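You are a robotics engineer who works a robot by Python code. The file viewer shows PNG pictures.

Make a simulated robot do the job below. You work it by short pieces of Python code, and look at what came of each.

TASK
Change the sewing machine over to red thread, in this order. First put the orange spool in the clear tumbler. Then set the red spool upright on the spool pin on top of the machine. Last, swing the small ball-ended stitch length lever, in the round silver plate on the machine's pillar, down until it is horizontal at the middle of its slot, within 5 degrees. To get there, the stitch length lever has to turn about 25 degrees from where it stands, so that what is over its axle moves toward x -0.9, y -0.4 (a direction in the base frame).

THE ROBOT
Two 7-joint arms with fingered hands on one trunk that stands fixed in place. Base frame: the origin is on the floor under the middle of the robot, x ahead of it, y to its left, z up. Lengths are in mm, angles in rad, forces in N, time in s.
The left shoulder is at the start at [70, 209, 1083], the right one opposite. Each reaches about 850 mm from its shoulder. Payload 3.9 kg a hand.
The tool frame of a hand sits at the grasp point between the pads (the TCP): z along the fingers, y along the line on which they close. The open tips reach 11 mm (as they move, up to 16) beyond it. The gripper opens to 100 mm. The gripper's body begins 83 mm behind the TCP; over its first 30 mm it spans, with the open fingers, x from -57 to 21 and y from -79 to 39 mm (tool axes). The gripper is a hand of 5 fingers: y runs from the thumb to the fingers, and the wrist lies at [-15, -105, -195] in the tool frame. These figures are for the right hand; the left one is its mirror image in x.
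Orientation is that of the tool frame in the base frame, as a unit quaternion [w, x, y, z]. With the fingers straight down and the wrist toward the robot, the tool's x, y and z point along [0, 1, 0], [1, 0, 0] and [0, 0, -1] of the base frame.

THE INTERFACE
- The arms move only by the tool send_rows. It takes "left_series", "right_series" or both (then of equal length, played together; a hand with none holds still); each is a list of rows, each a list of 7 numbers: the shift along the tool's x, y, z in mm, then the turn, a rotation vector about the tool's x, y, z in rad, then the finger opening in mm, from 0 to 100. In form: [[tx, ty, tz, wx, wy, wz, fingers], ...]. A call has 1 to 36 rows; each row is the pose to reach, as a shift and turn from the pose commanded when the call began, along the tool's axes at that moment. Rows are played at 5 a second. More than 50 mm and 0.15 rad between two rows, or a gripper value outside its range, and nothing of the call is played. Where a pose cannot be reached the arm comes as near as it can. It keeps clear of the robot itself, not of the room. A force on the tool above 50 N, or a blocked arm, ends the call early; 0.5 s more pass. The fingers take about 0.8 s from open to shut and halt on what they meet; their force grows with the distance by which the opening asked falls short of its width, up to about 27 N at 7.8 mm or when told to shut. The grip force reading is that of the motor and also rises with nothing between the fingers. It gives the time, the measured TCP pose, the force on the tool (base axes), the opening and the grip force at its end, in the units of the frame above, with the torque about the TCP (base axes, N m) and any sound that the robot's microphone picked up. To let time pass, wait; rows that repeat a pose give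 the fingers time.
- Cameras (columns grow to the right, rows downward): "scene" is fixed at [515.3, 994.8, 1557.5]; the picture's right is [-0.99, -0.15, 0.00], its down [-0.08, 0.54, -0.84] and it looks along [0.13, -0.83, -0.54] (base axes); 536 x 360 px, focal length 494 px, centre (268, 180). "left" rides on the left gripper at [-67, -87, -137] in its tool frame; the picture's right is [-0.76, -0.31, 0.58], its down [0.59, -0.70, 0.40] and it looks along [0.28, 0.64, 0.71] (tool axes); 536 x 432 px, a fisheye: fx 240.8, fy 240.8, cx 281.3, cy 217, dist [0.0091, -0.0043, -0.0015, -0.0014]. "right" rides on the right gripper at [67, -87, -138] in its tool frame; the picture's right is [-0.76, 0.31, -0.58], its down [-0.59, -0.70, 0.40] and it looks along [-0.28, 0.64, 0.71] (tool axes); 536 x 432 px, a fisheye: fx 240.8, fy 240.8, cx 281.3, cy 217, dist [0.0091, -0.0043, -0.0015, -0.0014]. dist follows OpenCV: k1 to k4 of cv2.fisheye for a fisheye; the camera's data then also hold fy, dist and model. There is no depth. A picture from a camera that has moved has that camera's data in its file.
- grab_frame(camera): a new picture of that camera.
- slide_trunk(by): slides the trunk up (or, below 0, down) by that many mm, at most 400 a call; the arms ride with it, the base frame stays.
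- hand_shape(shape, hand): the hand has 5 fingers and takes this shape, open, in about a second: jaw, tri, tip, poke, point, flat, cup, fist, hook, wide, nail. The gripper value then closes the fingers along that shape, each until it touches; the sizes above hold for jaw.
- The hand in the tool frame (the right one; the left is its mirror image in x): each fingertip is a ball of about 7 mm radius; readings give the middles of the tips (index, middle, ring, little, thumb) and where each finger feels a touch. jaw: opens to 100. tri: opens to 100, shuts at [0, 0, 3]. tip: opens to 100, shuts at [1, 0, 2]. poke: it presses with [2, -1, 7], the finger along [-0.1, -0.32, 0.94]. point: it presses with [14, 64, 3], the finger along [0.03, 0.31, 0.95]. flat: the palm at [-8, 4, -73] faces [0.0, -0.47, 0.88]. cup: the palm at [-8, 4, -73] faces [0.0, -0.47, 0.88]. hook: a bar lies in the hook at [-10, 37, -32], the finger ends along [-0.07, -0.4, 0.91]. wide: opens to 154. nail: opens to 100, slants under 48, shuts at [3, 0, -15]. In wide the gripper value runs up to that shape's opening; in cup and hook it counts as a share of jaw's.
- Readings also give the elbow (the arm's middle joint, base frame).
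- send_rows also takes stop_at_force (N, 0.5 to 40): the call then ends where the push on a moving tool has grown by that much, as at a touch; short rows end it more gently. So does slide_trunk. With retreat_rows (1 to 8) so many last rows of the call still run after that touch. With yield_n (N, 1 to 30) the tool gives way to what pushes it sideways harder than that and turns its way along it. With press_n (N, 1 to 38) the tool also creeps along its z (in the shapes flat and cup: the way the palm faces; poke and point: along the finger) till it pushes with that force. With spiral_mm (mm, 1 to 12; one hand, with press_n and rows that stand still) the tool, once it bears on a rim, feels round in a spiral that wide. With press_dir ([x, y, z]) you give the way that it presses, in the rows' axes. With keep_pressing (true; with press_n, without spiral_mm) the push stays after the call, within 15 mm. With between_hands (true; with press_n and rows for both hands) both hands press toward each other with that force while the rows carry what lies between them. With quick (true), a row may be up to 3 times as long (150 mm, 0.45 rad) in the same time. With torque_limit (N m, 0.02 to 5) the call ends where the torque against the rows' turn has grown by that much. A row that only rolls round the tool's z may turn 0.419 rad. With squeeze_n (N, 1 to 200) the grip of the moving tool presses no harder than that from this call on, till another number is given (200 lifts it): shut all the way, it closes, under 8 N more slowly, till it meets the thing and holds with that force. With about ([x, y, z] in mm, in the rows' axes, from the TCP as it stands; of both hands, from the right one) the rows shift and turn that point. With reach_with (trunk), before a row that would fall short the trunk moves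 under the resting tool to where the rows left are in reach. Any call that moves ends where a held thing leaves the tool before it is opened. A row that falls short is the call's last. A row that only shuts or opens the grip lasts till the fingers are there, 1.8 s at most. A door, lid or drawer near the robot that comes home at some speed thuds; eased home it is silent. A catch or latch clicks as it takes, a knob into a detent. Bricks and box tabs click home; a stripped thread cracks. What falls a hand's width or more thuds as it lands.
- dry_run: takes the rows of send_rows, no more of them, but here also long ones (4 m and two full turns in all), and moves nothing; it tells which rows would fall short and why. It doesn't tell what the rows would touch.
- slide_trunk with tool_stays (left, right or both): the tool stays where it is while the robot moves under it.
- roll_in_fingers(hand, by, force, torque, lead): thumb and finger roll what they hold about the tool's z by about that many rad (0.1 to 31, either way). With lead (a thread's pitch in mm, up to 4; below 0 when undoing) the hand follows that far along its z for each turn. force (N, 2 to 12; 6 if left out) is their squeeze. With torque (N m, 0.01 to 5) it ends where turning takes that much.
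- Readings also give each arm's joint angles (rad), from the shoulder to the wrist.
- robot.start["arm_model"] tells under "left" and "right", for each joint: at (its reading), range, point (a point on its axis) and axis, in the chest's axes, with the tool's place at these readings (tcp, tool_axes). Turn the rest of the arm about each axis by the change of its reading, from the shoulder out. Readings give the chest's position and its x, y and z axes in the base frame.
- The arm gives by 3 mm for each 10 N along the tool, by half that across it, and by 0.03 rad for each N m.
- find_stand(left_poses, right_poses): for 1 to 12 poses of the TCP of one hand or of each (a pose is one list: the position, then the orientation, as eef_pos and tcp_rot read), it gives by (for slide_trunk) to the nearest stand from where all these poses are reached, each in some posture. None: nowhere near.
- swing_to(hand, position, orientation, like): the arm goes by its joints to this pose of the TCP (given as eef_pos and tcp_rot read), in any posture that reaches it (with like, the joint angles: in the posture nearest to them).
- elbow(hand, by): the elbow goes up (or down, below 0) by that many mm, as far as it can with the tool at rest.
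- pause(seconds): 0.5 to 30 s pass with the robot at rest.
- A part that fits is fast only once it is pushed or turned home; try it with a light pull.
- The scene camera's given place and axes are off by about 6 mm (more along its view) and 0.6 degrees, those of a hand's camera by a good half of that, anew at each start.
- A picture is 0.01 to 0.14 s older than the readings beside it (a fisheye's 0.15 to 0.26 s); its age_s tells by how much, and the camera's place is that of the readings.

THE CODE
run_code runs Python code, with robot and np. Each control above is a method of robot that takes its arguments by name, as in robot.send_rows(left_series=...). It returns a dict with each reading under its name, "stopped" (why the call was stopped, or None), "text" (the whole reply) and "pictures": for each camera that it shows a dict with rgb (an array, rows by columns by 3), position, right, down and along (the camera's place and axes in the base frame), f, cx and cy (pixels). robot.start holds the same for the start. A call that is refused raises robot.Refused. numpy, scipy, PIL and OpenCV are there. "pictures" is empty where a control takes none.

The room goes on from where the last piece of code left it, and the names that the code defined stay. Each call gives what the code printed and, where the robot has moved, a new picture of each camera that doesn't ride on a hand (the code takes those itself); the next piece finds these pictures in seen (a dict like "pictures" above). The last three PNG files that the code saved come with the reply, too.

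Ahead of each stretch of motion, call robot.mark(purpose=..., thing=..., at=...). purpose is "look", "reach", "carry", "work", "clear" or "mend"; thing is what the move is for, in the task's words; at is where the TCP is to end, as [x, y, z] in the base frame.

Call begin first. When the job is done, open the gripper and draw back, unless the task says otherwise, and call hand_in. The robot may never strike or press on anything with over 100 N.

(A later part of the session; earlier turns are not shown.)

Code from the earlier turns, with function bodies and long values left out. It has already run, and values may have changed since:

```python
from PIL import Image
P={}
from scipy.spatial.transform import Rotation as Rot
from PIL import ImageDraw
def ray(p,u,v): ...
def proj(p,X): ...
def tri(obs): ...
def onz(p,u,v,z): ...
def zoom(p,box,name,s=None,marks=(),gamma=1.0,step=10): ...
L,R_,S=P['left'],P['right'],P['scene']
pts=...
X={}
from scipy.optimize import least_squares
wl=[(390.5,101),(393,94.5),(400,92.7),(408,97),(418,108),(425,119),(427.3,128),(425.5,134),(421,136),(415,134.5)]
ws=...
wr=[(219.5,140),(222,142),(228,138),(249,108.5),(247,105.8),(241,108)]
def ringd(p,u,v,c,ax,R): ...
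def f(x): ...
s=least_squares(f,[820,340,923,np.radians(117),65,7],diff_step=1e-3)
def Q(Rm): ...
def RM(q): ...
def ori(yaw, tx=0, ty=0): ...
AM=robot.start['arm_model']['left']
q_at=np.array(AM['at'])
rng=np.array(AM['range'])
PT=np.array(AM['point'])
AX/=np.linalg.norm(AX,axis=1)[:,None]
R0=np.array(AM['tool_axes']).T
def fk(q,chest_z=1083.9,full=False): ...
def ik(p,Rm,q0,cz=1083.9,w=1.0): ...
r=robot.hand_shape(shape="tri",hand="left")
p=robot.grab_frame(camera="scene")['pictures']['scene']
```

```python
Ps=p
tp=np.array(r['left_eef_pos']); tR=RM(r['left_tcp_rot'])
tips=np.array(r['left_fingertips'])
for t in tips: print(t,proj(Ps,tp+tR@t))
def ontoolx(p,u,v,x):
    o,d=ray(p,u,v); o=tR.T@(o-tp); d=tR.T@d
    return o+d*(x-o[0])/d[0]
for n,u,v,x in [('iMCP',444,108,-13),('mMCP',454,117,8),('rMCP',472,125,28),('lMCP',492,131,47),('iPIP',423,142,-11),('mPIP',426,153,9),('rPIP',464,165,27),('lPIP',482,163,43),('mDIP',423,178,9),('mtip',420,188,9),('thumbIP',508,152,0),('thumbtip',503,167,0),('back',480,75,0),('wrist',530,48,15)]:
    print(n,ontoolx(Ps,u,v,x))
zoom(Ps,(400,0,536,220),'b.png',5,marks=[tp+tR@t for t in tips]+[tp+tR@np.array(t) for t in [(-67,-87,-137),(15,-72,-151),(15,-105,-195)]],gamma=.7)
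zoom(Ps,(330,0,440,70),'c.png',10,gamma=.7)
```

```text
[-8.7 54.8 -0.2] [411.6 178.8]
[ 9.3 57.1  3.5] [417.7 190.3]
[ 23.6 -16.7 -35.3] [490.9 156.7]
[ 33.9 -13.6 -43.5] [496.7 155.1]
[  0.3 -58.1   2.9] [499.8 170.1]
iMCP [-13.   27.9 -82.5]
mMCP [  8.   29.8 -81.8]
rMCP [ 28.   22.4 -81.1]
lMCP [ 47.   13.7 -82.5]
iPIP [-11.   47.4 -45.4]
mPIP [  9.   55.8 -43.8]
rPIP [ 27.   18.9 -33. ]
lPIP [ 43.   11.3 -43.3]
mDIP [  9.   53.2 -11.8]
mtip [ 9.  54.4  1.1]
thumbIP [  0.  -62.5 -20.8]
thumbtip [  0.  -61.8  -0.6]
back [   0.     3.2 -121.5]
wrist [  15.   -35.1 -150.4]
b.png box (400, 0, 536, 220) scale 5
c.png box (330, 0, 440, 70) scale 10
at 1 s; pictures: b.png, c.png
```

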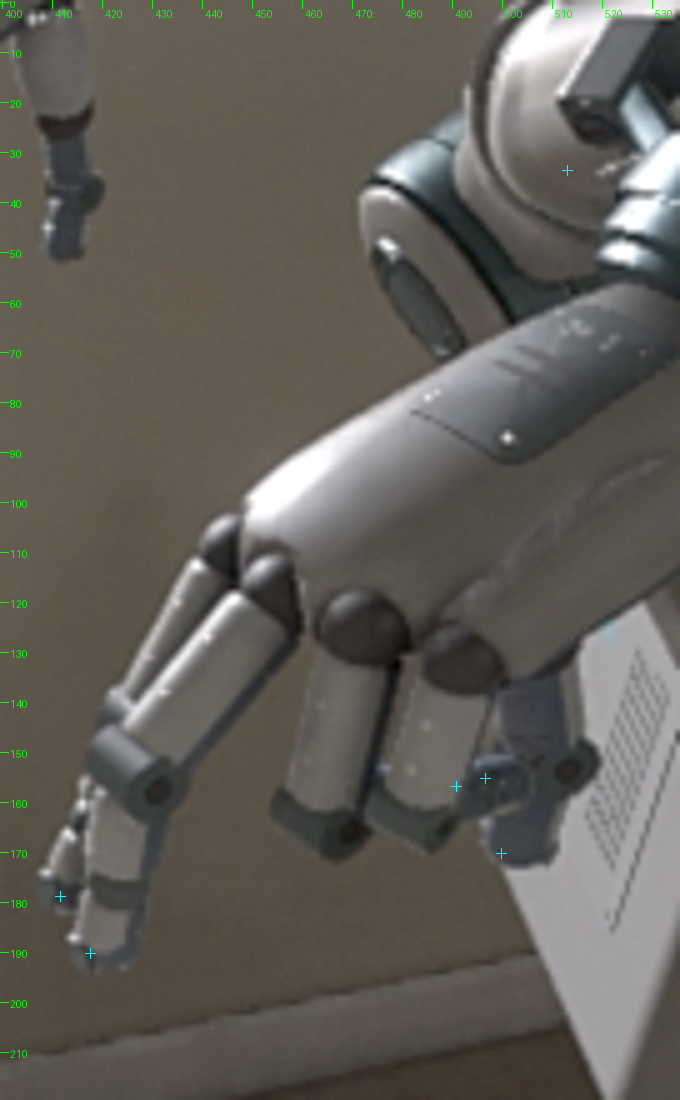

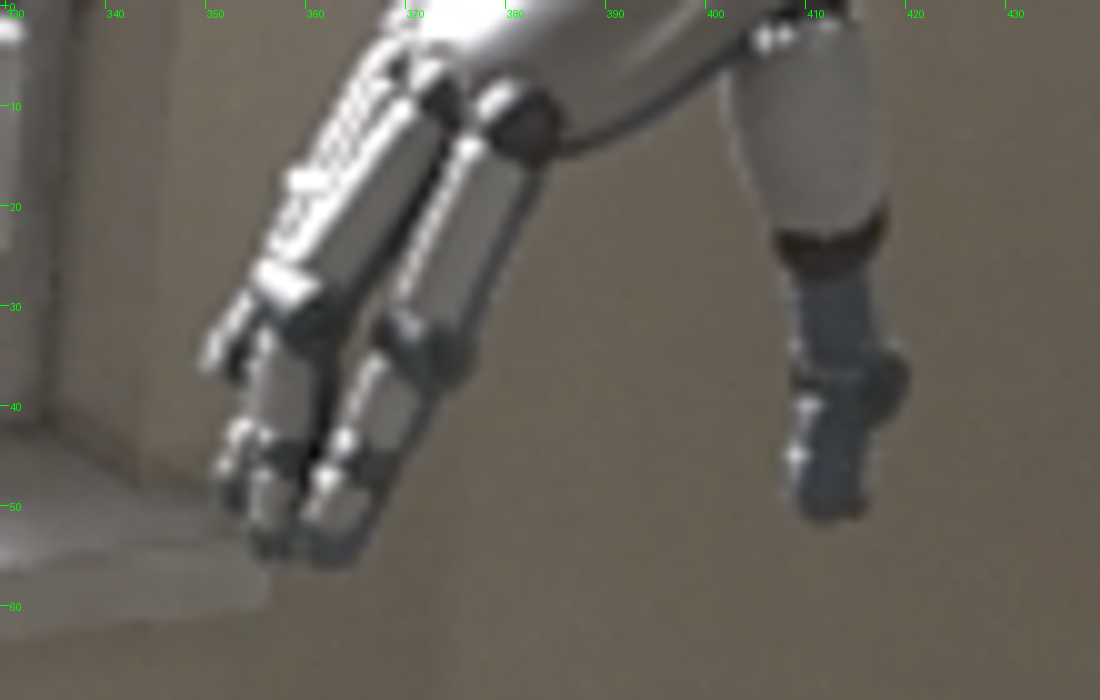

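```python
uh=np.array([np.cos(np.radians(26.5)),np.sin(np.radians(26.5)),0]); vh=np.array([-uh[1],uh[0],0]); Z=np.array([0,0,1.])
def seg(a,b,ra,rb,n=6):
    return [np.r_[np.array(a)*(1-t)+np.array(b)*t,ra*(1-t)+rb*t] for t in np.linspace(0,1,n)]
def handpts(o):
    s=[]
    for x in (-11,9):
        pip=(x,32+.22*o,-40); s+=seg((x,28,-81),pip,11,10)+seg(pip,(x,o/2+6,1),10,8)
    s+=seg((28,22,-80),(27,19,-31),11,10)+seg((27,19,-31),(24,-17,-33),10,8)
    s+=seg((47,14,-81),(43,11,-42),11,10)+seg((43,11,-42),(34,-14,-43),10,8)
    for x in (-10,8,26,44): s+=seg((x,15,-90),(15+(x-15)*.6,-55,-128),15,20)
    s+=seg((-3,-52,-100),(0,-40-.2*o,-50),22,13)+seg((0,-40-.2*o,-50),(0,-o/2-8,3),12,8)
    s+=seg((15,-65,-142),(15,-105,-195),42,50)
    s+=seg((-67,-87,-137),(-75,-105,-158),22,22,3)
    return np.array(s)
WC=np.array([818,343,924.]); GL=np.array([623,229,762.]); PIN=np.array([769,447,1000.]); RED=np.array([752,274,803.])
def clear(W):
    Xs=W[:,:3]; r=W[:,3]; out={}
    d=Xs-WC; a=d@vh; rad=np.linalg.norm(d-np.outer(a,vh),axis=1)
    out['wheel']=np.min(np.hypot(np.maximum(rad-68,0),a)-7-r)
    d=Xs-GL; out['glass']=np.min(np.hypot(np.maximum(np.hypot(d[:,0],d[:,1])-39,0),np.maximum(d[:,2]-92,0))-r)
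    d=Xs-WC; a=np.clip(d@vh,20,300); out['arm']=np.min(np.linalg.norm(d-np.outer(a,vh),axis=1)-33-r)
    d=Xs-(WC+vh*62); out['pillar']=np.min(np.hypot(np.maximum(np.hypot(d[:,0],d[:,1])-42,0),np.maximum(d[:,2],0))-r)
    out['table']=np.min(Xs[:,2]-762-r)
    return {k:int(v) for k,v in out.items()}
def world(p,Rm,o,js=None):
    H=handpts(o); W=np.c_[H[:,:3]@Rm.T+p,H[:,3]]
    if js is not None: W=np.r_[W,np.array(seg(js[5],js[3],50,55,8))]
    return W
SH=np.array([70,208.7])
for tx,ty in [(15,0),(20,0),(15,-15),(10,-25),(0,-30),(0,-45),(15,15),(20,10)]:
    best=min((np.linalg.norm(np.array([769,447,1045])+ori(y,tx,ty)@[15,-105,-195]-[70,208.7,1184]),y) for y in range(-40,100,5))
    print('tilt',tx,ty,'pin wrist dist',best)
    for yaw in range(-40,100,15):
        Rm=ori(yaw,tx,ty); p_=RED-[0,0,12]; w=p_+Rm@[15,-105,-195]
        print('   ',yaw,int(np.linalg.norm(w-[70,208.7,1084])),clear(world(p_,Rm,50)))
```

```text
tilt 15 0 pin wrist dist (np.float64(586.3010917342002), 25)
    -40 615 {'wheel': -15, 'glass': 34, 'arm': 24, 'pillar': 22, 'table': 9}
    -25 584 {'wheel': -15, 'glass': 24, 'arm': 28, 'pillar': 28, 'table': 9}
    -10 561 {'wheel': -5, 'glass': 20, 'arm': 35, 'pillar': 31, 'table': 9}
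    5 549 {'wheel': 4, 'glass': 9, 'arm': 44, 'pillar': 39, 'table': 9}
    20 550 {'wheel': 13, 'glass': 6, 'arm': 54, 'pillar': 47, 'table': 9}
    35 564 {'wheel': 18, 'glass': 13, 'arm': 61, 'pillar': 48, 'table': 9}
    50 589 {'wheel': 18, 'glass': 18, 'arm': 63, 'pillar': 46, 'table': 9}
    65 621 {'wheel': 20, 'glass': 30, 'arm': 62, 'pillar': 46, 'table': 9}
    80 659 {'wheel': 19, 'glass': 40, 'arm': 61, 'pillar': 46, 'table': 9}
    95 698 {'wheel': 17, 'glass': 41, 'arm': 59, 'pillar': 45, 'table': 9}
tilt 20 0 pin wrist dist (np.float64(572.5558928666463), 25)
    -40 611 {'wheel': -19, 'glass': 30, 'arm': 25, 'pillar': 21, 'table': 6}
    -25 577 {'wheel': -8, 'glass': 14, 'arm': 31, 'pillar': 28, 'table': 6}
    -10 552 {'wheel': 2, 'glass': 13, 'arm': 40, 'pillar': 34, 'table': 6}
    5 540 {'wheel': 12, 'glass': 1, 'arm': 51, 'pillar': 42, 'table': 6}
    20 541 {'wheel': 20, 'glass': -2, 'arm': 62, 'pillar': 50, 'table': 6}
    35 557 {'wheel': 22, 'glass': 5, 'arm': 66, 'pillar': 52, 'table': 6}
    50 585 {'wheel': 22, 'glass': 8, 'arm': 67, 'pillar': 49, 'table': 6}
    65 620 {'wheel': 24, 'glass': 24, 'arm': 67, 'pillar': 49, 'table': 6}
    80 661 {'wheel': 22, 'glass': 36, 'arm': 65, 'pillar': 49, 'table': 6}
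    95 704 {'wheel': 21, 'glass': 40, 'arm': 64, 'pillar': 48, 'table': 6}
tilt 15 -15 pin wrist dist (np.float64(576.7124919095658), 40)
    -40 651 {'wheel': -19, 'glass': 60, 'arm': 14, 'pillar': -1, 'table': 9}
    -25 612 {'wheel': -11, 'glass': 42, 'arm': 23, 'pillar': 6, 'table': 9}
    -10 579 {'wheel': 0, 'glass': 36, 'arm': 32, 'pillar': 10, 'table': 9}
    5 555 {'wheel': 4, 'glass': 19, 'arm': 45, 'pillar': 22, 'table': 9}
    20 542 {'wheel': 10, 'glass': 7, 'arm': 54, 'pillar': 38, 'table': 9}
    35 544 {'wheel': 16, 'glass': 4, 'arm': 60, 'pillar': 40, 'table': 9}
    50 559 {'wheel': 18, 'glass': 7, 'arm': 63, 'pillar': 41, 'table': 9}
    65 586 {'wheel': 20, 'glass': 9, 'arm': 65, 'pillar': 45, 'table': 9}
    80 621 {'wheel': 23, 'glass': 14, 'arm': 67, 'pillar': 47, 'table': 9}
    95 660 {'wheel': 26, 'glass': 18, 'arm': 71, 'pillar': 49, 'table': 9}
tilt 10 -25 pin wrist dist (np.float64(576.1386473682782), 50)
    -40 684 {'wheel': -19, 'glass': 72, 'arm': -16, 'pillar': -19, 'table': 13}
    -25 643 {'wheel': -12, 'glass': 65, 'arm': 19, 'pillar': -7, 'table': 13}
    -10 605 {'wheel': -6, 'glass': 51, 'arm': 33, 'pillar': -3, 'table': 13}
    5 573 {'wheel': 0, 'glass': 34, 'arm': 43, 'pillar': 8, 'table': 13}
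    20 551 {'wheel': 5, 'glass': 18, 'arm': 49, 'pillar': 26, 'table': 13}
    35 541 {'wheel': 9, 'glass': 7, 'arm': 54, 'pillar': 33, 'table': 13}
    50 546 {'wheel': 15, 'glass': 5, 'arm': 60, 'pillar': 35, 'table': 13}
    65 563 {'wheel': 21, 'glass': 4, 'arm': 65, 'pillar': 41, 'table': 13}
    80 592 {'wheel': 27, 'glass': 0, 'arm': 71, 'pillar': 45, 'table': 13}
    95 628 {'wheel': 33, 'glass': 2, 'arm': 77, 'pillar': 48, 'table': 13}
tilt 0 -30 pin wrist dist (np.float64(586.5089784923563), 65)
    -40 719 {'wheel': -22, 'glass': 74, 'arm': -44, 'pillar': -44, 'table': 15}
    -25 680 {'wheel': -20, 'glass': 67, 'arm': -11, 'pillar': -18, 'table': 15}
    -10 641 {'wheel': -14, 'glass': 60, 'arm': 18, 'pillar': -11, 'table': 15}
    5 606 {'wheel': -9, 'glass': 49, 'arm': 34, 'pillar': -6, 'table': 15}
    20 576 {'wheel': -3, 'glass': 36, 'arm': 40, 'pillar': 9, 'table': 15}
    35 556 {'wheel': 2, 'glass': 23, 'arm': 45, 'pillar': 26, 'table': 15}
    50 548 {'wheel': 10, 'glass': 12, 'arm': 52, 'pillar': 28, 'table': 15}
    65 553 {'wheel': 19, 'glass': 9, 'arm': 60, 'pillar': 34, 'table': 15}
    80 570 {'wheel': 28, 'glass': 1, 'arm': 69, 'pillar': 38, 'table': 15}
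    95 597 {'wheel': 36, 'glass': -3, 'arm': 78, 'pillar': 45, 'table': 15}
tilt 0 -45 pin wrist dist (np.float64(556.8379774888824), 75)
    -40 757 {'wheel': -17, 'glass': 74, 'arm': -75, 'pillar': -46, 'table': 13}
    -25 713 {'wheel': -16, 'glass': 66, 'arm': -43, 'pillar': -33, 'table': 13}
    -10 667 {'wheel': -12, 'glass': 60, 'arm': 3, 'pillar': -17, 'table': 13}
    5 622 {'wheel': -3, 'glass': 54, 'arm': 35, 'pillar': -14, 'table': 13}
    20 582 {'wheel': 6, 'glass': 40, 'arm': 44, 'pillar': 7, 'table': 13}
    35 551 {'wheel': 16, 'glass': 24, 'arm': 53, 'pillar': 21, 'table': 13}
    50 533 {'wheel': 25, 'glass': -3, 'arm': 63, 'pillar': 26, 'table': 13}
    65 530 {'wheel': 34, 'glass': -15, 'arm': 74, 'pillar': 34, 'table': 13}
    80 543 {'wheel': 42, 'glass': -19, 'arm': 83, 'pillar': 41, 'table': 13}
    95 570 {'wheel': 51, 'glass': -19, 'arm': 91, 'pillar': 48, 'table': 13}
tilt 15 15 pin wrist dist (np.float64(584.606001440581), 10)
    -40 581 {'wheel': 0, 'glass': 8, 'arm': 42, 'pillar': 48, 'table': 9}
    -25 559 {'wheel': 1, 'glass': 3, 'arm': 45, 'pillar': 48, 'table': 9}
    -10 548 {'wheel': 4, 'glass': 3, 'arm': 49, 'pillar': 48, 'table': 9}
    5 550 {'wheel': 9, 'glass': 2, 'arm': 54, 'pillar': 50, 'table': 9}
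    20 564 {'wheel': 14, 'glass': 9, 'arm': 59, 'pillar': 55, 'table': 9}
    35 590 {'wheel': 19, 'glass': 19, 'arm': 64, 'pillar': 53, 'table': 9}
    50 623 {'wheel': 24, 'glass': 33, 'arm': 65, 'pillar': 49, 'table': 9}
    65 661 {'wheel': 21, 'glass': 52, 'arm': 63, 'pillar': 48, 'table': 9}
    80 701 {'wheel': 19, 'glass': 57, 'arm': 60, 'pillar': 46, 'table': 9}
    95 739 {'wheel': 16, 'glass': 58, 'arm': 53, 'pillar': 41, 'table': 9}
tilt 20 10 pin wrist dist (np.float64(572.8553496006851), 15)
    -40 590 {'wheel': -8, 'glass': 14, 'arm': 36, 'pillar': 38, 'table': 7}
    -25 561 {'wheel': -3, 'glass': 0, 'arm': 41, 'pillar': 43, 'table': 7}
    -10 543 {'wheel': 4, 'glass': 0, 'arm': 48, 'pillar': 44, 'table': 7}
    5 539 {'wheel': 12, 'glass': -4, 'arm': 56, 'pillar': 48, 'table': 7}
    20 549 {'wheel': 19, 'glass': -1, 'arm': 64, 'pillar': 55, 'table': 7}
    35 572 {'wheel': 27, 'glass': 7, 'arm': 69, 'pillar': 53, 'table': 7}
    50 605 {'wheel': 24, 'glass': 18, 'arm': 67, 'pillar': 50, 'table': 7}
    65 644 {'wheel': 23, 'glass': 39, 'arm': 67, 'pillar': 50, 'table': 7}
    80 686 {'wheel': 23, 'glass': 52, 'arm': 64, 'pillar': 49, 'table': 7}
    95 728 {'wheel': 19, 'glass': 52, 'arm': 60, 'pillar': 46, 'table': 7}
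at 1 s; pictures: none, as the robot has not moved
```

```python
def rows_from(poses,p0,R0_):
    return [list(map(float,np.r_[R0_.T@(p-p0),Rot.from_matrix(R0_.T@Rm).as_rotvec(),o])) for p,Rm,o in poses]
qs=np.array(r['left_joint angles'])
print('max wrist reach',max(np.linalg.norm(fk(np.r_[qs[:3],e,qs[4:]],full=True)[2][5]-[70,208.7,1083.9]) for e in np.linspace(.035,1,30)))
for e in [.035,.2,.4,.6,.8,1.0]: print(e,np.linalg.norm(fk(np.r_[qs[:3],e,qs[4:]],full=True)[2][5]-[70,208.7,1083.9]))
np.set_printoptions(precision=2,suppress=True)
for tx,ty,yaw in [(15,0,25),(17,0,25),(20,0,25),(15,-10,35)]:
    seqp=[([680,447,1100],ori(yaw,tx,ty)),([769,447,1045],ori(yaw,tx,ty)),([769,447,988],ori(yaw,tx,ty)),([769,447,1045],ori(yaw,tx,ty)),([660,280,980],ori(25,5)),([623,229,840],ori(25,0)),([640,229,920],ori(30,10)),([752,274,791],ori(50,tx,ty))]
    q=qs.copy()
    print('--',tx,ty,yaw)
    for p_,Rm in seqp:
        for i in range(3): q,e=ik(np.array(p_),Rm,q)
        print(p_,q,round(e,1),fk(q,full=True)[2][3])
    d=robot.dry_run(left_series=rows_from([(np.array(a),b,50) for a,b in seqp[:4]],tp,tR)); print(d['text'])
```

```text
max wrist reach 627.8165545714194
0.035 625.945676013487
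0.2 627.8187905236091
0.4 624.3989267907102
0.6 614.7784914747391
0.8 599.0554438317696
1.0 577.3901443946736
-- 15 0 25
[680, 447, 1100] [ 1.91 -0.35 -1.6   1.31 -1.67  1.21  2.16] 0.0 [ 334.3   137.61 1178.67]
[769, 447, 1045] [ 1.76 -0.12 -1.62  0.81 -1.66  1.04  2.52] 0.0 [ 353.91  204.71 1141.09]
[769, 447, 988] [ 1.69 -0.16 -1.57  0.9  -1.57  0.93  2.47] 0.0 [ 357.13  192.09 1118.11]
[769, 447, 1045] [ 1.76 -0.12 -1.63  0.81 -1.66  1.04  2.52] 0.0 [ 353.99  204.73 1140.7 ]
[660, 280, 980] [ 2.5  -0.38 -0.45  1.59 -2.57  0.47  2.94] 0.0 [ 254.75  113.5  1285.63]
[623, 229, 840] [ 2.36 -0.38 -0.27  1.73 -2.4   0.17  2.98] 3.8 [ 281.19  108.86 1255.13]
[640, 229, 920] [ 2.54 -0.38 -0.23  1.83 -2.3   0.01  2.98] 28.7 [ 246.53  107.76 1290.14]
[752, 274, 791] [ 1.82  0.02  0.2   0.9  -1.19 -0.96  2.12] 0.0 [ 356.42  209.78 1126.9 ]
every row is in reach
left fingertips at the last pose, as now bent (base frame): [[820.0, 462.0, 1058.0], [816.0, 478.0, 1055.0], [736.0, 458.0, 1074.0], [732.0, 467.0, 1082.0], [718.0, 423.0, 1026.0]]
-- 17 0 25
[680, 447, 1100] [ 1.91 -0.37 -1.6   1.35 -1.62  1.17  2.14] 0.0 [ 333.14  131.21 1176.88]
[769, 447, 1045] [ 1.76 -0.15 -1.61  0.87 -1.61  0.99  2.48] 0.0 [ 353.92  194.31 1139.38]
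[769, 447, 988] [ 1.69 -0.19 -1.56  0.95 -1.51  0.89  2.43] 0.0 [ 356.68  183.38 1116.53]
[769, 447, 1045] [ 1.76 -0.15 -1.62  0.87 -1.61  0.99  2.48] 0.0 [ 354.02  194.33 1138.86]
[660, 280, 980] [ 2.5  -0.38 -0.45  1.59 -2.57  0.47  2.94] 0.0 [ 254.75  113.5  1285.63]
[623, 229, 840] [ 2.36 -0.38 -0.27  1.73 -2.4   0.17  2.98] 3.8 [ 281.19  108.86 1255.13]
[640, 229, 920] [ 2.54 -0.38 -0.23  1.83 -2.3   0.01  2.98] 28.7 [ 246.53  107.76 1290.14]
[752, 274, 791] [ 1.82 -0.    0.16  0.91 -1.21 -0.95  2.17] 0.0 [ 356.29  203.43 1127.47]
every row is in reach
left fingertips at the last pose, as now bent (base frame): [[820.0, 461.0, 1060.0], [815.0, 478.0, 1057.0], [735.0, 457.0, 1073.0], [731.0, 466.0, 1081.0], [719.0, 423.0, 1024.0]]
-- 20 0 25
[680, 447, 1100] [ 1.72 -0.38 -1.84  1.41 -1.43  1.29  2.11] 0.0 [ 343.82  128.04 1132.97]
[769, 447, 1045] [ 1.64 -0.18 -1.82  0.96 -1.39  1.04  2.44] 0.0 [ 357.4   184.45 1110.5 ]
[769, 447, 988] [ 1.55 -0.22 -1.78  1.02 -1.29  0.95  2.4 ] 0.0 [ 357.61  174.47 1084.5 ]
[769, 447, 1045] [ 1.64 -0.18 -1.83  0.96 -1.39  1.04  2.44] 0.0 [ 357.45  184.58 1110.  ]
[660, 280, 980] [ 1.1  -0.38 -2.55  1.48 -1.37  1.88  2.37] 26.3 [325.25 116.98 982.27]
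[623, 229, 840] [ 0.84 -0.38 -2.55  1.47 -1.17  1.78  2.47] 68.4 [290.75 116.98 920.34]
[640, 229, 920] [ 1.   -0.38 -2.55  1.44 -1.26  1.74  2.55] 90.9 [314.02 116.98 957.65]
[752, 274, 791] [ 0.82 -0.38 -2.5   1.31 -1.13  1.13  2.98] 108.8 [286.81 117.93 914.64]
every row is in reach
left fingertips at the last pose, as now bent (base frame): [[819.0, 461.0, 1063.0], [814.0, 478.0, 1060.0], [734.0, 457.0, 1071.0], [729.0, 465.0, 1080.0], [720.0, 424.0, 1021.0]]
-- 15 -10 35
[680, 447, 1100] [ 1.89 -0.37 -1.62  1.35 -1.65  1.19  2.4 ] 0.0 [ 334.65  132.15 1173.31]
[769, 447, 1045] [ 1.75 -0.15 -1.64  0.87 -1.65  1.02  2.76] 0.0 [ 354.46  195.41 1136.79]
[769, 447, 988] [ 1.67 -0.19 -1.59  0.95 -1.55  0.91  2.71] 0.0 [ 357.09  184.25 1113.44]
[769, 447, 1045] [ 1.75 -0.15 -1.64  0.87 -1.65  1.02  2.76] 0.0 [ 354.54  195.44 1136.37]
[660, 280, 980] [ 2.5  -0.38 -0.45  1.59 -2.57  0.47  2.94] 0.0 [ 254.75  113.5  1285.63]
[623, 229, 840] [ 2.36 -0.38 -0.27  1.73 -2.4   0.17  2.98] 3.8 [ 281.19  108.86 1255.13]
[640, 229, 920] [ 2.54 -0.38 -0.23  1.83 -2.3   0.01  2.98] 28.7 [ 246.53  107.76 1290.14]
[752, 274, 791] [ 1.9  -0.01  0.07  1.07 -1.31 -0.73  2.37] 0.0 [ 351.92  205.08 1150.2 ]
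every row is in reach
left fingertips at the last pose, as now bent (base frame): [[815.0, 472.0, 1059.0], [808.0, 487.0, 1053.0], [732.0, 456.0, 1069.0], [725.0, 465.0, 1075.0], [725.0, 412.0, 1026.0]]
at 1 s; pictures: scene
```

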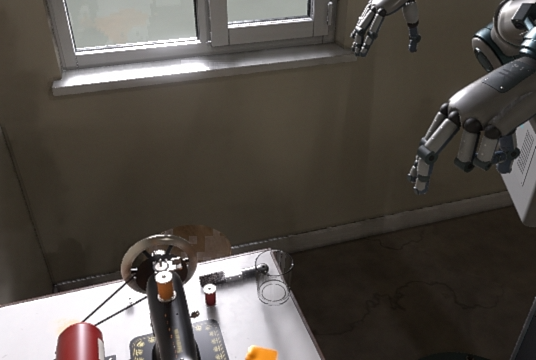

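```python
tx,ty,yaw=15,0,22
seqp=[([680,447,1100],ori(yaw,tx,ty)),([769,447,1045],ori(yaw,tx,ty)),([769,447,988],ori(yaw,tx,ty)),([769,447,1045],ori(yaw,tx,ty)),([660,280,980],ori(25,10)),([623,229,900],ori(25,5)),([623,229,835],ori(25,5)),([630,229,900],ori(30,10)),([725,245,860],ori(50,tx,ty)),([752,274,791],ori(50,tx,ty)),([725,245,860],ori(50,tx,ty)),([680,300,1000],ori(35,tx,ty)),([769,447,1045],ori(yaw,tx,ty))]
d=robot.dry_run(left_series=rows_from([(np.array(a),b,50) for a,b in seqp],tp,tR)); print(d['text'])
for q0 in [qs,np.array([1.9,.3,-.3,1.2,.8,-.6,-.6]),np.array([1.5,.3,-.8,1.2,1.2,-1,-.6])]:
    q=q0.copy(); print('--')
    for p_,Rm in seqp:
        for i in range(3): q,e=ik(np.array(p_),Rm,q)
        print(p_,q,round(e,1),fk(q,full=True)[2][3])
```

```text
left hand would fall short: row 5, 6, 7, 8, 9, 10, 11, 12 (row 5: the arm would meet the robot's body; short by 84.0 mm and 0.035 rad; another posture of the arm reaches the last pose; with reach_with the robot looks for a place from which the rows are in reach)
left fingertips at the last pose, as now bent (base frame): [[821.0, 459.0, 1058.0], [817.0, 476.0, 1055.0], [737.0, 459.0, 1074.0], [733.0, 469.0, 1082.0], [717.0, 426.0, 1026.0]]
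--
[680, 447, 1100] [ 1.93 -0.33 -1.58  1.31 -1.65  1.23  2.08] 0.0 [ 333.82  142.28 1183.3 ]
[769, 447, 1045] [ 1.78 -0.1  -1.59  0.81 -1.64  1.04  2.44] 0.0 [ 353.27  208.74 1144.34]
[769, 447, 988] [ 1.71 -0.15 -1.53  0.89 -1.53  0.94  2.37] 0.0 [ 356.87  196.33 1121.92]
[769, 447, 1045] [ 1.78 -0.1  -1.6   0.81 -1.63  1.05  2.44] 0.0 [ 353.36  208.75 1143.9 ]
[660, 280, 980] [ 2.54 -0.38 -0.4   1.67 -2.52  0.3   2.96] 0.0 [ 246.42  112.14 1292.33]
[623, 229, 900] [ 2.52 -0.38 -0.24  1.82 -2.42  0.13  2.98] 9.9 [ 249.67  107.94 1287.5 ]
[623, 229, 835] [ 2.37 -0.38 -0.22  1.78 -1.95 -0.01  2.63] 0.1 [ 279.46  107.49 1256.45]
[630, 229, 900] [ 2.54 -0.14  0.01  1.81 -1.36 -0.4   2.08] 0.0 [ 255.02  168.45 1303.07]
[725, 245, 860] [ 2.1  -0.13  0.04  1.17 -0.97 -0.89  2.11] 0.0 [ 331.83  170.95 1201.84]
[752, 274, 791] [ 1.83 -0.07  0.01  0.9  -1.01 -0.86  2.06] 0.0 [ 355.28  187.14 1129.06]
[725, 245, 860] [ 2.1  -0.13  0.04  1.17 -0.97 -0.89  2.11] 0.0 [ 331.87  171.26 1201.85]
[680, 300, 1000] [ 2.59  0.13  0.07  1.58 -1.18 -0.67  1.75] 0.0 [ 244.84  243.97 1312.1 ]
[769, 447, 1045] [ 2.2   0.57  0.47  0.81 -0.9  -0.75  0.68] 0.0 [ 288.17  352.37 1209.  ]
--
[680, 447, 1100] [ 2.55 -0.01 -0.61  1.31  0.85 -0.55 -0.33] 0.0 [ 251.24  223.88 1309.32]
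[769, 447, 1045] [ 2.15  0.08 -0.64  0.81  0.84 -0.64 -0.08] 0.0 [ 321.52  250.28 1221.37]
[769, 447, 988] [ 2.11  0.09 -0.58  0.89  0.85 -0.49 -0.2 ] 0.0 [ 327.41  250.21 1210.02]
[769, 447, 1045] [ 2.16  0.08 -0.64  0.81  0.84 -0.64 -0.08] 0.0 [ 321.33  250.68 1221.59]
[660, 280, 980] [ 2.54 -0.38 -0.4   1.67  0.77 -0.3  -0.03] 0.0 [ 246.4   112.14 1292.34]
[623, 229, 900] [ 2.53 -0.38 -0.21  1.8   0.31 -0.15  0.4 ] 0.0 [ 248.98  107.29 1287.79]
[623, 229, 835] [ 2.37 -0.38 -0.22  1.78  1.07  0.01 -0.4 ] 0.2 [ 279.46  107.5  1256.45]
[630, 229, 900] [ 2.54 -0.15 -0.    1.81  1.59  0.39 -1.27] 0.0 [ 254.81  165.74 1302.73]
[725, 245, 860] [ 2.1  -0.16 -0.    1.17  1.77  0.86 -1.51] 0.0 [ 330.77  162.95 1201.36]
[752, 274, 791] [ 1.83 -0.1  -0.04  0.9   1.75  0.84 -1.53] 0.0 [ 354.83  181.39 1128.8 ]
[725, 245, 860] [ 2.1  -0.16  0.    1.17  1.76  0.86 -1.51] 0.0 [ 330.85  163.56 1201.41]
[680, 300, 1000] [ 2.59  0.07  0.02  1.58  1.72  0.61 -1.74] 0.0 [ 245.13  228.62 1313.73]
[769, 447, 1045] [ 2.22  0.53  0.37  0.81  1.98  0.71 -2.87] 0.0 [ 289.52  345.08 1214.67]
--
[680, 447, 1100] [ 2.36 -0.2  -0.94  1.31  1.45 -0.78 -0.5 ] 0.0 [ 284.05  175.99 1276.27]
[769, 447, 1045] [ 2.03 -0.03 -0.99  0.81  1.37 -0.77 -0.19] 0.0 [ 335.55  224.95 1198.39]
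[769, 447, 988] [ 1.99 -0.05 -0.93  0.89  1.43 -0.64 -0.35] 0.0 [ 341.58  218.78 1184.07]
[769, 447, 1045] [ 2.03 -0.03 -1.    0.81  1.37 -0.78 -0.19] 0.0 [ 335.62  224.86 1198.26]
[660, 280, 980] [ 2.54 -0.38 -0.4   1.67  0.77 -0.3  -0.03] 0.0 [ 246.4   112.14 1292.34]
[623, 229, 900] [ 2.53 -0.38 -0.21  1.8   0.31 -0.15  0.4 ] 0.0 [ 248.98  107.29 1287.79]
[623, 229, 835] [ 2.37 -0.38 -0.22  1.78  1.07  0.01 -0.4 ] 0.2 [ 279.46  107.5  1256.45]
[630, 229, 900] [ 2.54 -0.15 -0.    1.81  1.59  0.39 -1.27] 0.0 [ 254.81  165.74 1302.73]
[725, 245, 860] [ 2.1  -0.16 -0.    1.17  1.77  0.86 -1.51] 0.0 [ 330.77  162.95 1201.36]
[752, 274, 791] [ 1.83 -0.1  -0.04  0.9   1.75  0.84 -1.53] 0.0 [ 354.83  181.39 1128.8 ]
[725, 245, 860] [ 2.1  -0.16  0.    1.17  1.76  0.86 -1.51] 0.0 [ 330.85  163.56 1201.41]
[680, 300, 1000] [ 2.59  0.07  0.02  1.58  1.72  0.61 -1.74] 0.0 [ 245.13  228.62 1313.73]
[769, 447, 1045] [ 2.22  0.53  0.37  0.81  1.98  0.71 -2.87] 0.0 [ 289.52  345.08 1214.67]
at 1 s; pictures: scene
```

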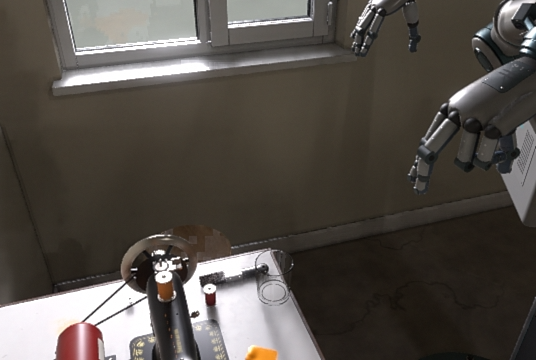

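```python
def ik_el(p,Rm,q0,ey,cz=1083.9):
    def f(q):
        a,b,js=fk(q,cz,True); return np.r_[a-p,300*Rot.from_matrix(b@Rm.T).as_rotvec(),.02*(js[3][1]-ey),.1*(q-q0)]
    s=least_squares(f,q0,bounds=(rng[:,0]+.02,rng[:,1]-.02)); return s.x,np.linalg.norm(s.fun[:6])
A0=np.array([715,425,1085.]); RA=ori(22,15,0)
for ey in [300,350,400]:
    q,e=ik_el(A0,RA,np.array([2.2,.5,.4,1.2,-.9,-.75,.7]),ey); print(ey,q,e,fk(q,full=True)[2][3])
    if ey==350: qA=q
for t in np.linspace(0,1,11):
    q=qs*(1-t)+qA*t; a,b,js=fk(q,full=True); W=world(a,b,100,js)
    print(round(t,1),a,b[:,2],js[3],'minz',np.min(W[:,2]-W[:,3]).round(),'miny',np.min(W[:,1]-W[:,3]).round())
q=qA.copy()
for p_,Rm in seqp[1:]:
    q,e=ik_el(np.array(p_),Rm,q,350); print(p_,q,round(e,1),fk(q,full=True)[2][3])
```

```text
300 [ 2.56  0.31 -0.12  1.19 -0.35 -0.52  0.48] 0.00013874527923668156 [ 244.11  300.31 1296.46]
350 [ 2.56  0.53  0.18  1.19 -0.87 -0.67  0.81] 3.674400447756844e-05 [ 233.14  350.05 1277.02]
400 [ 2.42  0.78  0.64  1.19 -1.27 -0.94  0.99] 6.722200445582415e-05 [ 231.03  399.78 1230.34]
0.0 [ 373.65  485.59 1251.63] [ 0. -0. -1.] [ 254.44  149.58 1299.26] minz 1241.0 miny 95.0
0.1 [ 421.28  527.47 1203.63] [-0.01  0.11 -0.99] [ 258.36  174.33 1301.23] minz 1191.0 miny 119.0
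0.2 [ 477.02  555.27 1158.58] [ 0.06  0.2  -0.98] [ 260.8   198.19 1301.56] minz 1143.0 miny 143.0
0.3 [ 536.18  568.42 1120.65] [ 0.16  0.27 -0.95] [ 261.85  220.94 1300.55] minz 1100.0 miny 166.0
0.4 [ 593.06  569.14 1092.76] [ 0.27  0.32 -0.91] [ 261.56  242.48 1298.51] minz 1066.0 miny 187.0
0.5 [ 642.48  560.94 1075.23] [ 0.36  0.35 -0.87] [ 259.98  262.79 1295.73] minz 1043.0 miny 208.0
0.6 [ 680.91  546.62 1066.01] [ 0.41  0.37 -0.84] [ 257.16  281.93 1292.46] minz 1030.0 miny 227.0
0.7 [ 706.91  526.9  1062.34] [ 0.41  0.36 -0.84] [ 253.08  300.05 1288.9 ] minz 1024.0 miny 245.0
0.8 [ 720.74  500.63 1062.92] [ 0.37  0.32 -0.87] [ 247.75  317.31 1285.14] minz 1026.0 miny 262.0
0.9 [ 723.3   466.43 1069.22] [ 0.32  0.23 -0.92] [ 241.11  333.91 1281.21] minz 1037.0 miny 279.0
1.0 [ 715.  425. 1085.] [ 0.24  0.1  -0.97] [ 233.14  350.05 1277.02] minz 1059.0 miny 280.0
[769, 447, 1045] [ 2.2   0.56  0.44  0.81 -0.86 -0.74  0.67] 0.0 [ 288.59  349.89 1211.07]
[769, 447, 988] [ 2.17  0.55  0.33  0.89 -0.91 -0.57  0.73] 0.0 [ 292.94  350.02 1203.12]
[769, 447, 1045] [ 2.2   0.56  0.44  0.81 -0.86 -0.74  0.67] 0.0 [ 288.57  349.97 1211.01]
[660, 280, 980] [ 2.54  0.55  0.4   1.67 -1.44 -0.9   1.68] 0.0 [ 235.06  349.95 1275.46]
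[623, 229, 900] [ 2.4   0.56  0.49  1.8  -1.56 -0.99  1.93] 0.0 [ 258.81  349.96 1252.07]
[623, 229, 835] [ 2.24  0.56  0.5   1.78 -1.75 -0.96  2.08] 0.0 [ 283.71  349.99 1219.01]
[630, 229, 900] [ 2.34  0.57  0.56  1.81 -1.66 -1.14  2.14] 0.0 [ 268.36  349.98 1240.68]
[725, 245, 860] [ 1.46  0.51  1.56  1.17 -1.98 -1.8   2.19] 0.0 [ 334.59  323.03 1055.46]
[752, 274, 791] [ 1.34  0.41  1.57  0.9  -2.16 -1.53  2.06] 0.0 [ 338.63  297.63 1022.12]
[725, 245, 860] [ 1.46  0.51  1.57  1.17 -1.99 -1.8   2.19] 0.0 [ 334.35  323.04 1053.33]
[680, 300, 1000] [ 1.05  0.62  2.55  1.58 -2.2  -2.07  1.59] 0.0 [293.75 363.33 984.31]
[769, 447, 1045] [ 1.41  0.61  2.55  0.81 -2.22 -1.4   0.69] 0.0 [ 316.31  360.36 1068.95]
at 1 s; pictures: none, as the robot has not moved
```

```python
A0=np.array([712,425,1095.])
qA,e=ik_el(A0,RA,qA,340)
robot.mark(purpose="reach",thing="orange spool",at=[769,447,988])
r=robot.swing_to(hand="left",position=A0.tolist(),orientation=Q(RA),like=qA.tolist())
def show(r):
    for k in ['stopped','t','left_eef_pos','left_tcp_rot','left_ft_force','left_torque','left_opening','left_grasp_force','left_fingertips','left_joint angles','left_elbow','chest position']: print(k,r.get(k))
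    known=set(robot.start.keys())
    for k in r:
        if k not in known: print('**',k,r[k])
    for l in r['text'].split('\n'):
        if l.split(':')[0] not in r: print('>>',l)
show(r)
V={}
def snap(name):
    g=robot.grab_frame(camera='left'); p=g['pictures']['left']; p['r']=g if 'left_eef_pos' in g else r; V[name]=p
    Image.fromarray(p['rgb']).resize((1072,864),Image.BICUBIC).save('a.png'); return p
p=snap('A'); print(p['r'].keys())
print(proj(p,PIN),proj(p,RED),proj(p,X['lever ball']))
cur=(A0.copy(),RA.copy())
```

```text
stopped None
t 4.6
left_eef_pos [711.9, 425.0, 1095.8]
left_tcp_rot [0.072, 0.554, 0.822, 0.107]
left_ft_force [0.7, 0.3, 0.8]
left_torque [-0.02, 0.0, -0.01]
left_opening 99.9
left_grasp_force 0.1
left_fingertips [[-8.7, 54.8, -0.2], [9.3, 57.1, 3.5], [24.1, -17.5, -40.6], [33.4, -16.0, -48.6], [0.3, -58.1, 2.9]]
left_joint angles [2.581, 0.483, 0.113, 1.18, -0.747, -0.663, 0.738]
left_elbow [234.0, 335.7, 1285.6]
chest position [-0.0, -0.5, 1083.6]
dict_keys(['stopped', 'text', 't', 'left_eef_pos', 'left_tcp_rot', 'left_ft_force', 'left_torque', 'left_opening', 'left_grasp_force', 'left_shape', 'left_fingertips', 'left_joint angles', 'left_elbow', 'right_eef_pos', 'right_tcp_rot', 'right_ft_force', 'right_torque', 'right_opening', 'right_grasp_force', 'right_shape', 'right_fingertips', 'right_joint angles', 'right_elbow', 'trunk travel left (down, up)', 'chest position', 'chest axes', 'pictures'])
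[327.26 262.44] [481.45 295.24] [408.52 307.36]
at 5 s; pictures: scene, a.png
```

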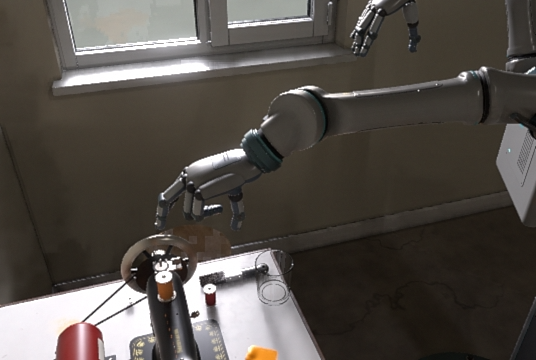

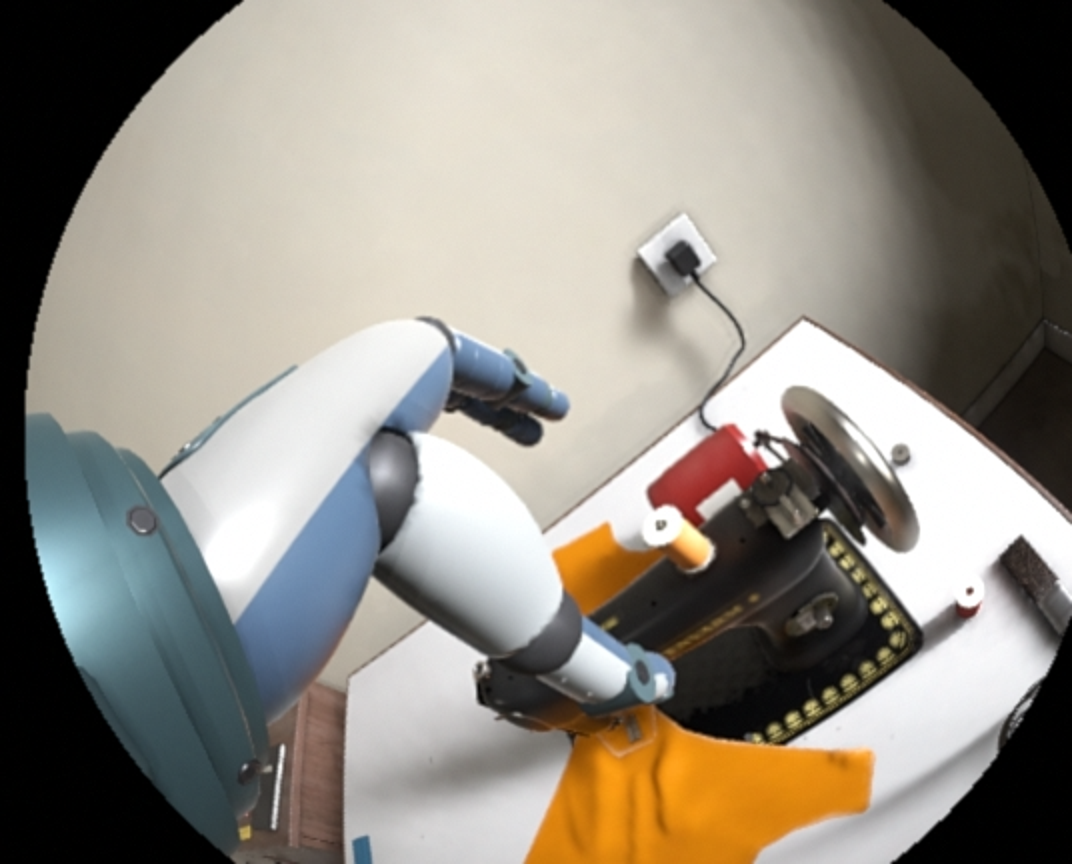

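```python
zoom(V['A'],(310,240,370,300),'a.png',16,gamma=1.3,step=5)
zoom(V['A'],(380,270,510,340),'b.png',10,gamma=.7)
zoom(seen['scene'],(130,180,270,330),'c.png',7,gamma=.8,marks=[np.array(r['left_eef_pos'])+RM(r['left_tcp_rot'])@t for t in np.array(r['left_fingertips'])])
V['A_s']=seen['scene']
```

```text
a.png box (310, 240, 370, 300) scale 16
b.png box (380, 270, 510, 340) scale 10
c.png box (130, 180, 270, 330) scale 7
at 5 s; pictures: a.png, b.png, c.png
```

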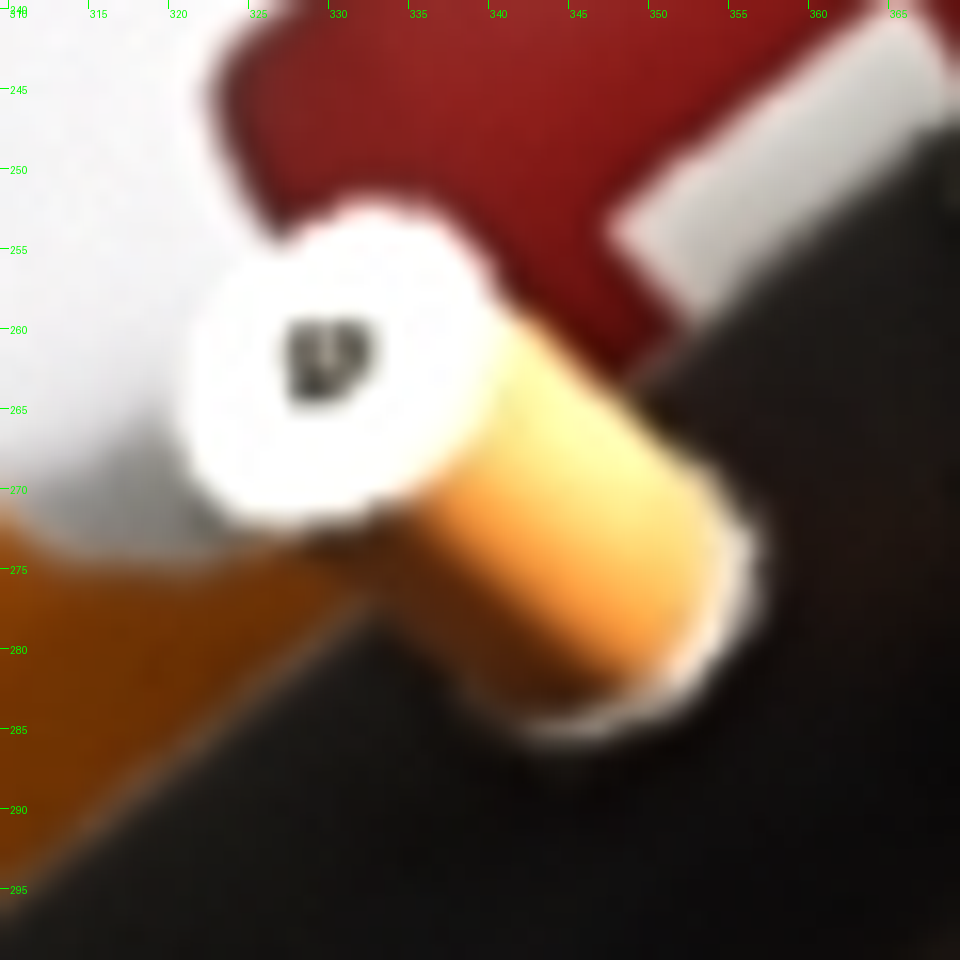

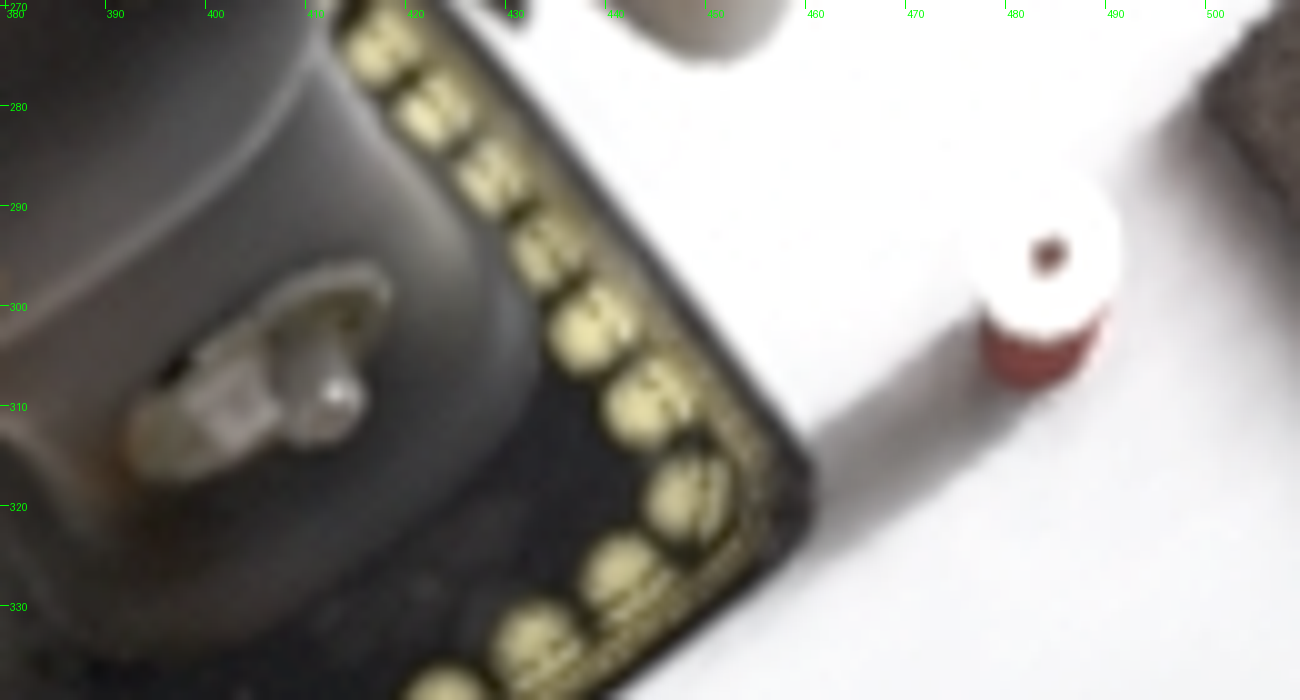

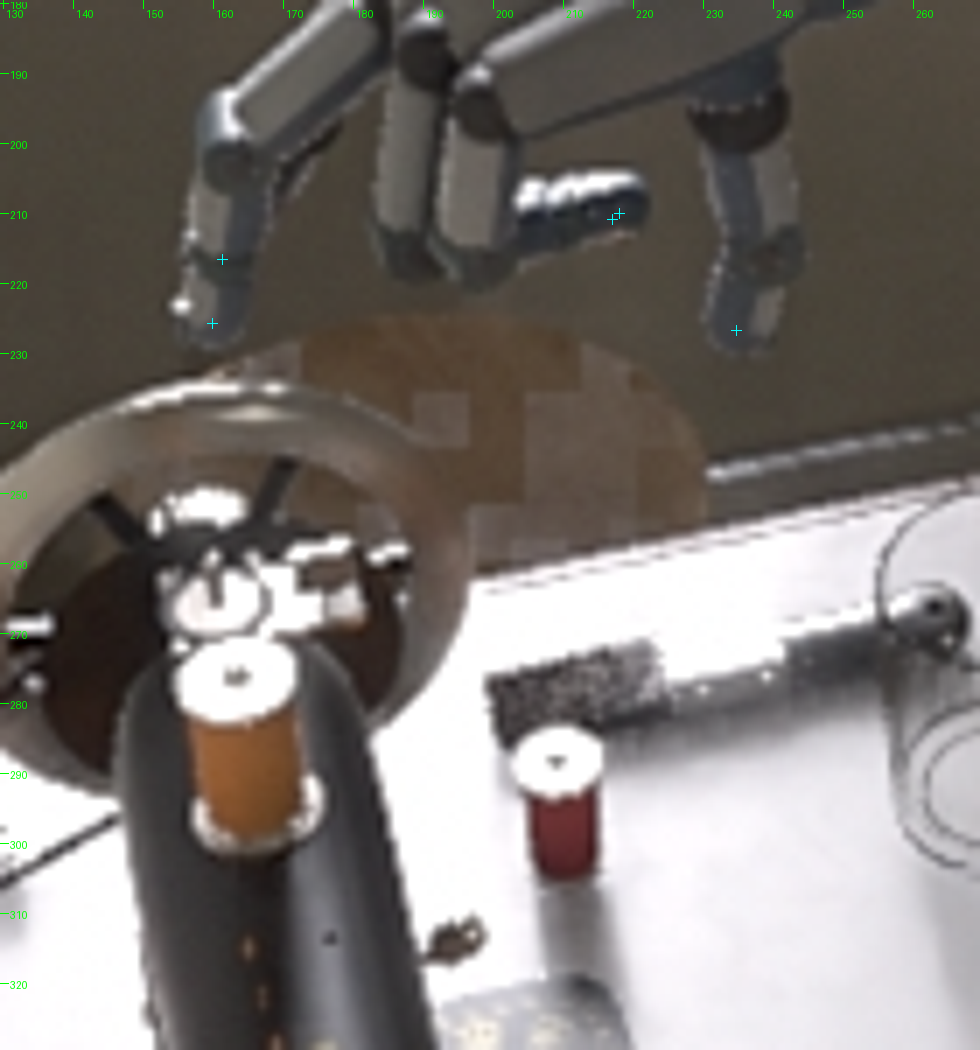

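```python
def tile(items,name,half=12,s=12,gamma=.8,cols=5):
    ims=[]
    for p,c,lab in items:
        u,v=(proj(p,c) if len(c)==3 else c); x0,y0=int(round(u))-half,int(round(v))-half
        a=(255*(p['rgb']/255.)**gamma).astype(np.uint8)
        im=Image.fromarray(a).crop((x0,y0,x0+2*half+1,y0+2*half+1)).resize(((2*half+1)*s,)*2,Image.BICUBIC); d=ImageDraw.Draw(im)
        for x in range(x0,x0+2*half+1):
            if x%5==0: X_=(x-x0+.5)*s; d.line([X_,0,X_,8],fill=(0,255,0)); d.text((X_-8,9),str(x),fill=(0,200,0))
        for y in range(y0,y0+2*half+1):
            if y%5==0: Y=(y-y0+.5)*s; d.line([0,Y,8,Y],fill=(0,255,0)); d.text((10,Y-4),str(y),fill=(0,200,0))
        X_=(u-x0+.5)*s;Y=(v-y0+.5)*s; d.line([X_-4,Y,X_+4,Y],fill=(0,255,255)); d.line([X_,Y-4,X_,Y+4],fill=(0,255,255))
        d.text((30,(2*half+1)*s-14),f"{lab} +({u:.1f},{v:.1f})",fill=(255,0,255)); ims.append(im)
    w=ims[0].size[0]; rows=(len(ims)+cols-1)//cols
    out=Image.new('RGB',(w*min(cols,len(ims)),w*rows))
    for i,im in enumerate(ims): out.paste(im,(w*(i%cols),w*(i//cols)))
    out.save(name)
A=V['A']
tile([(L,(346.5,62),'sock'),(R_,(288,93),'sock'),(A,(339,127),'sock'),(L,(387.6,86),'c2'),(R_,(278.3,135.8),'c2'),(A,(401.5,158.5),'c2'),(R_,(241.7,157.2),'thimble'),(A,(450,227),'thimble'),(S,(129.5,301),'thimble'),(L,(234,365),'c3'),(L,(428,201.5),'cloth'),(R_,(166,161),'cloth'),(A,(436.5,376),'cloth'),(S,(253,345),'cloth'),(A,(371.5,269.5),'oil')],'a.png',half=14,s=10)
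```

```text
at 5 s; pictures: a.png
```

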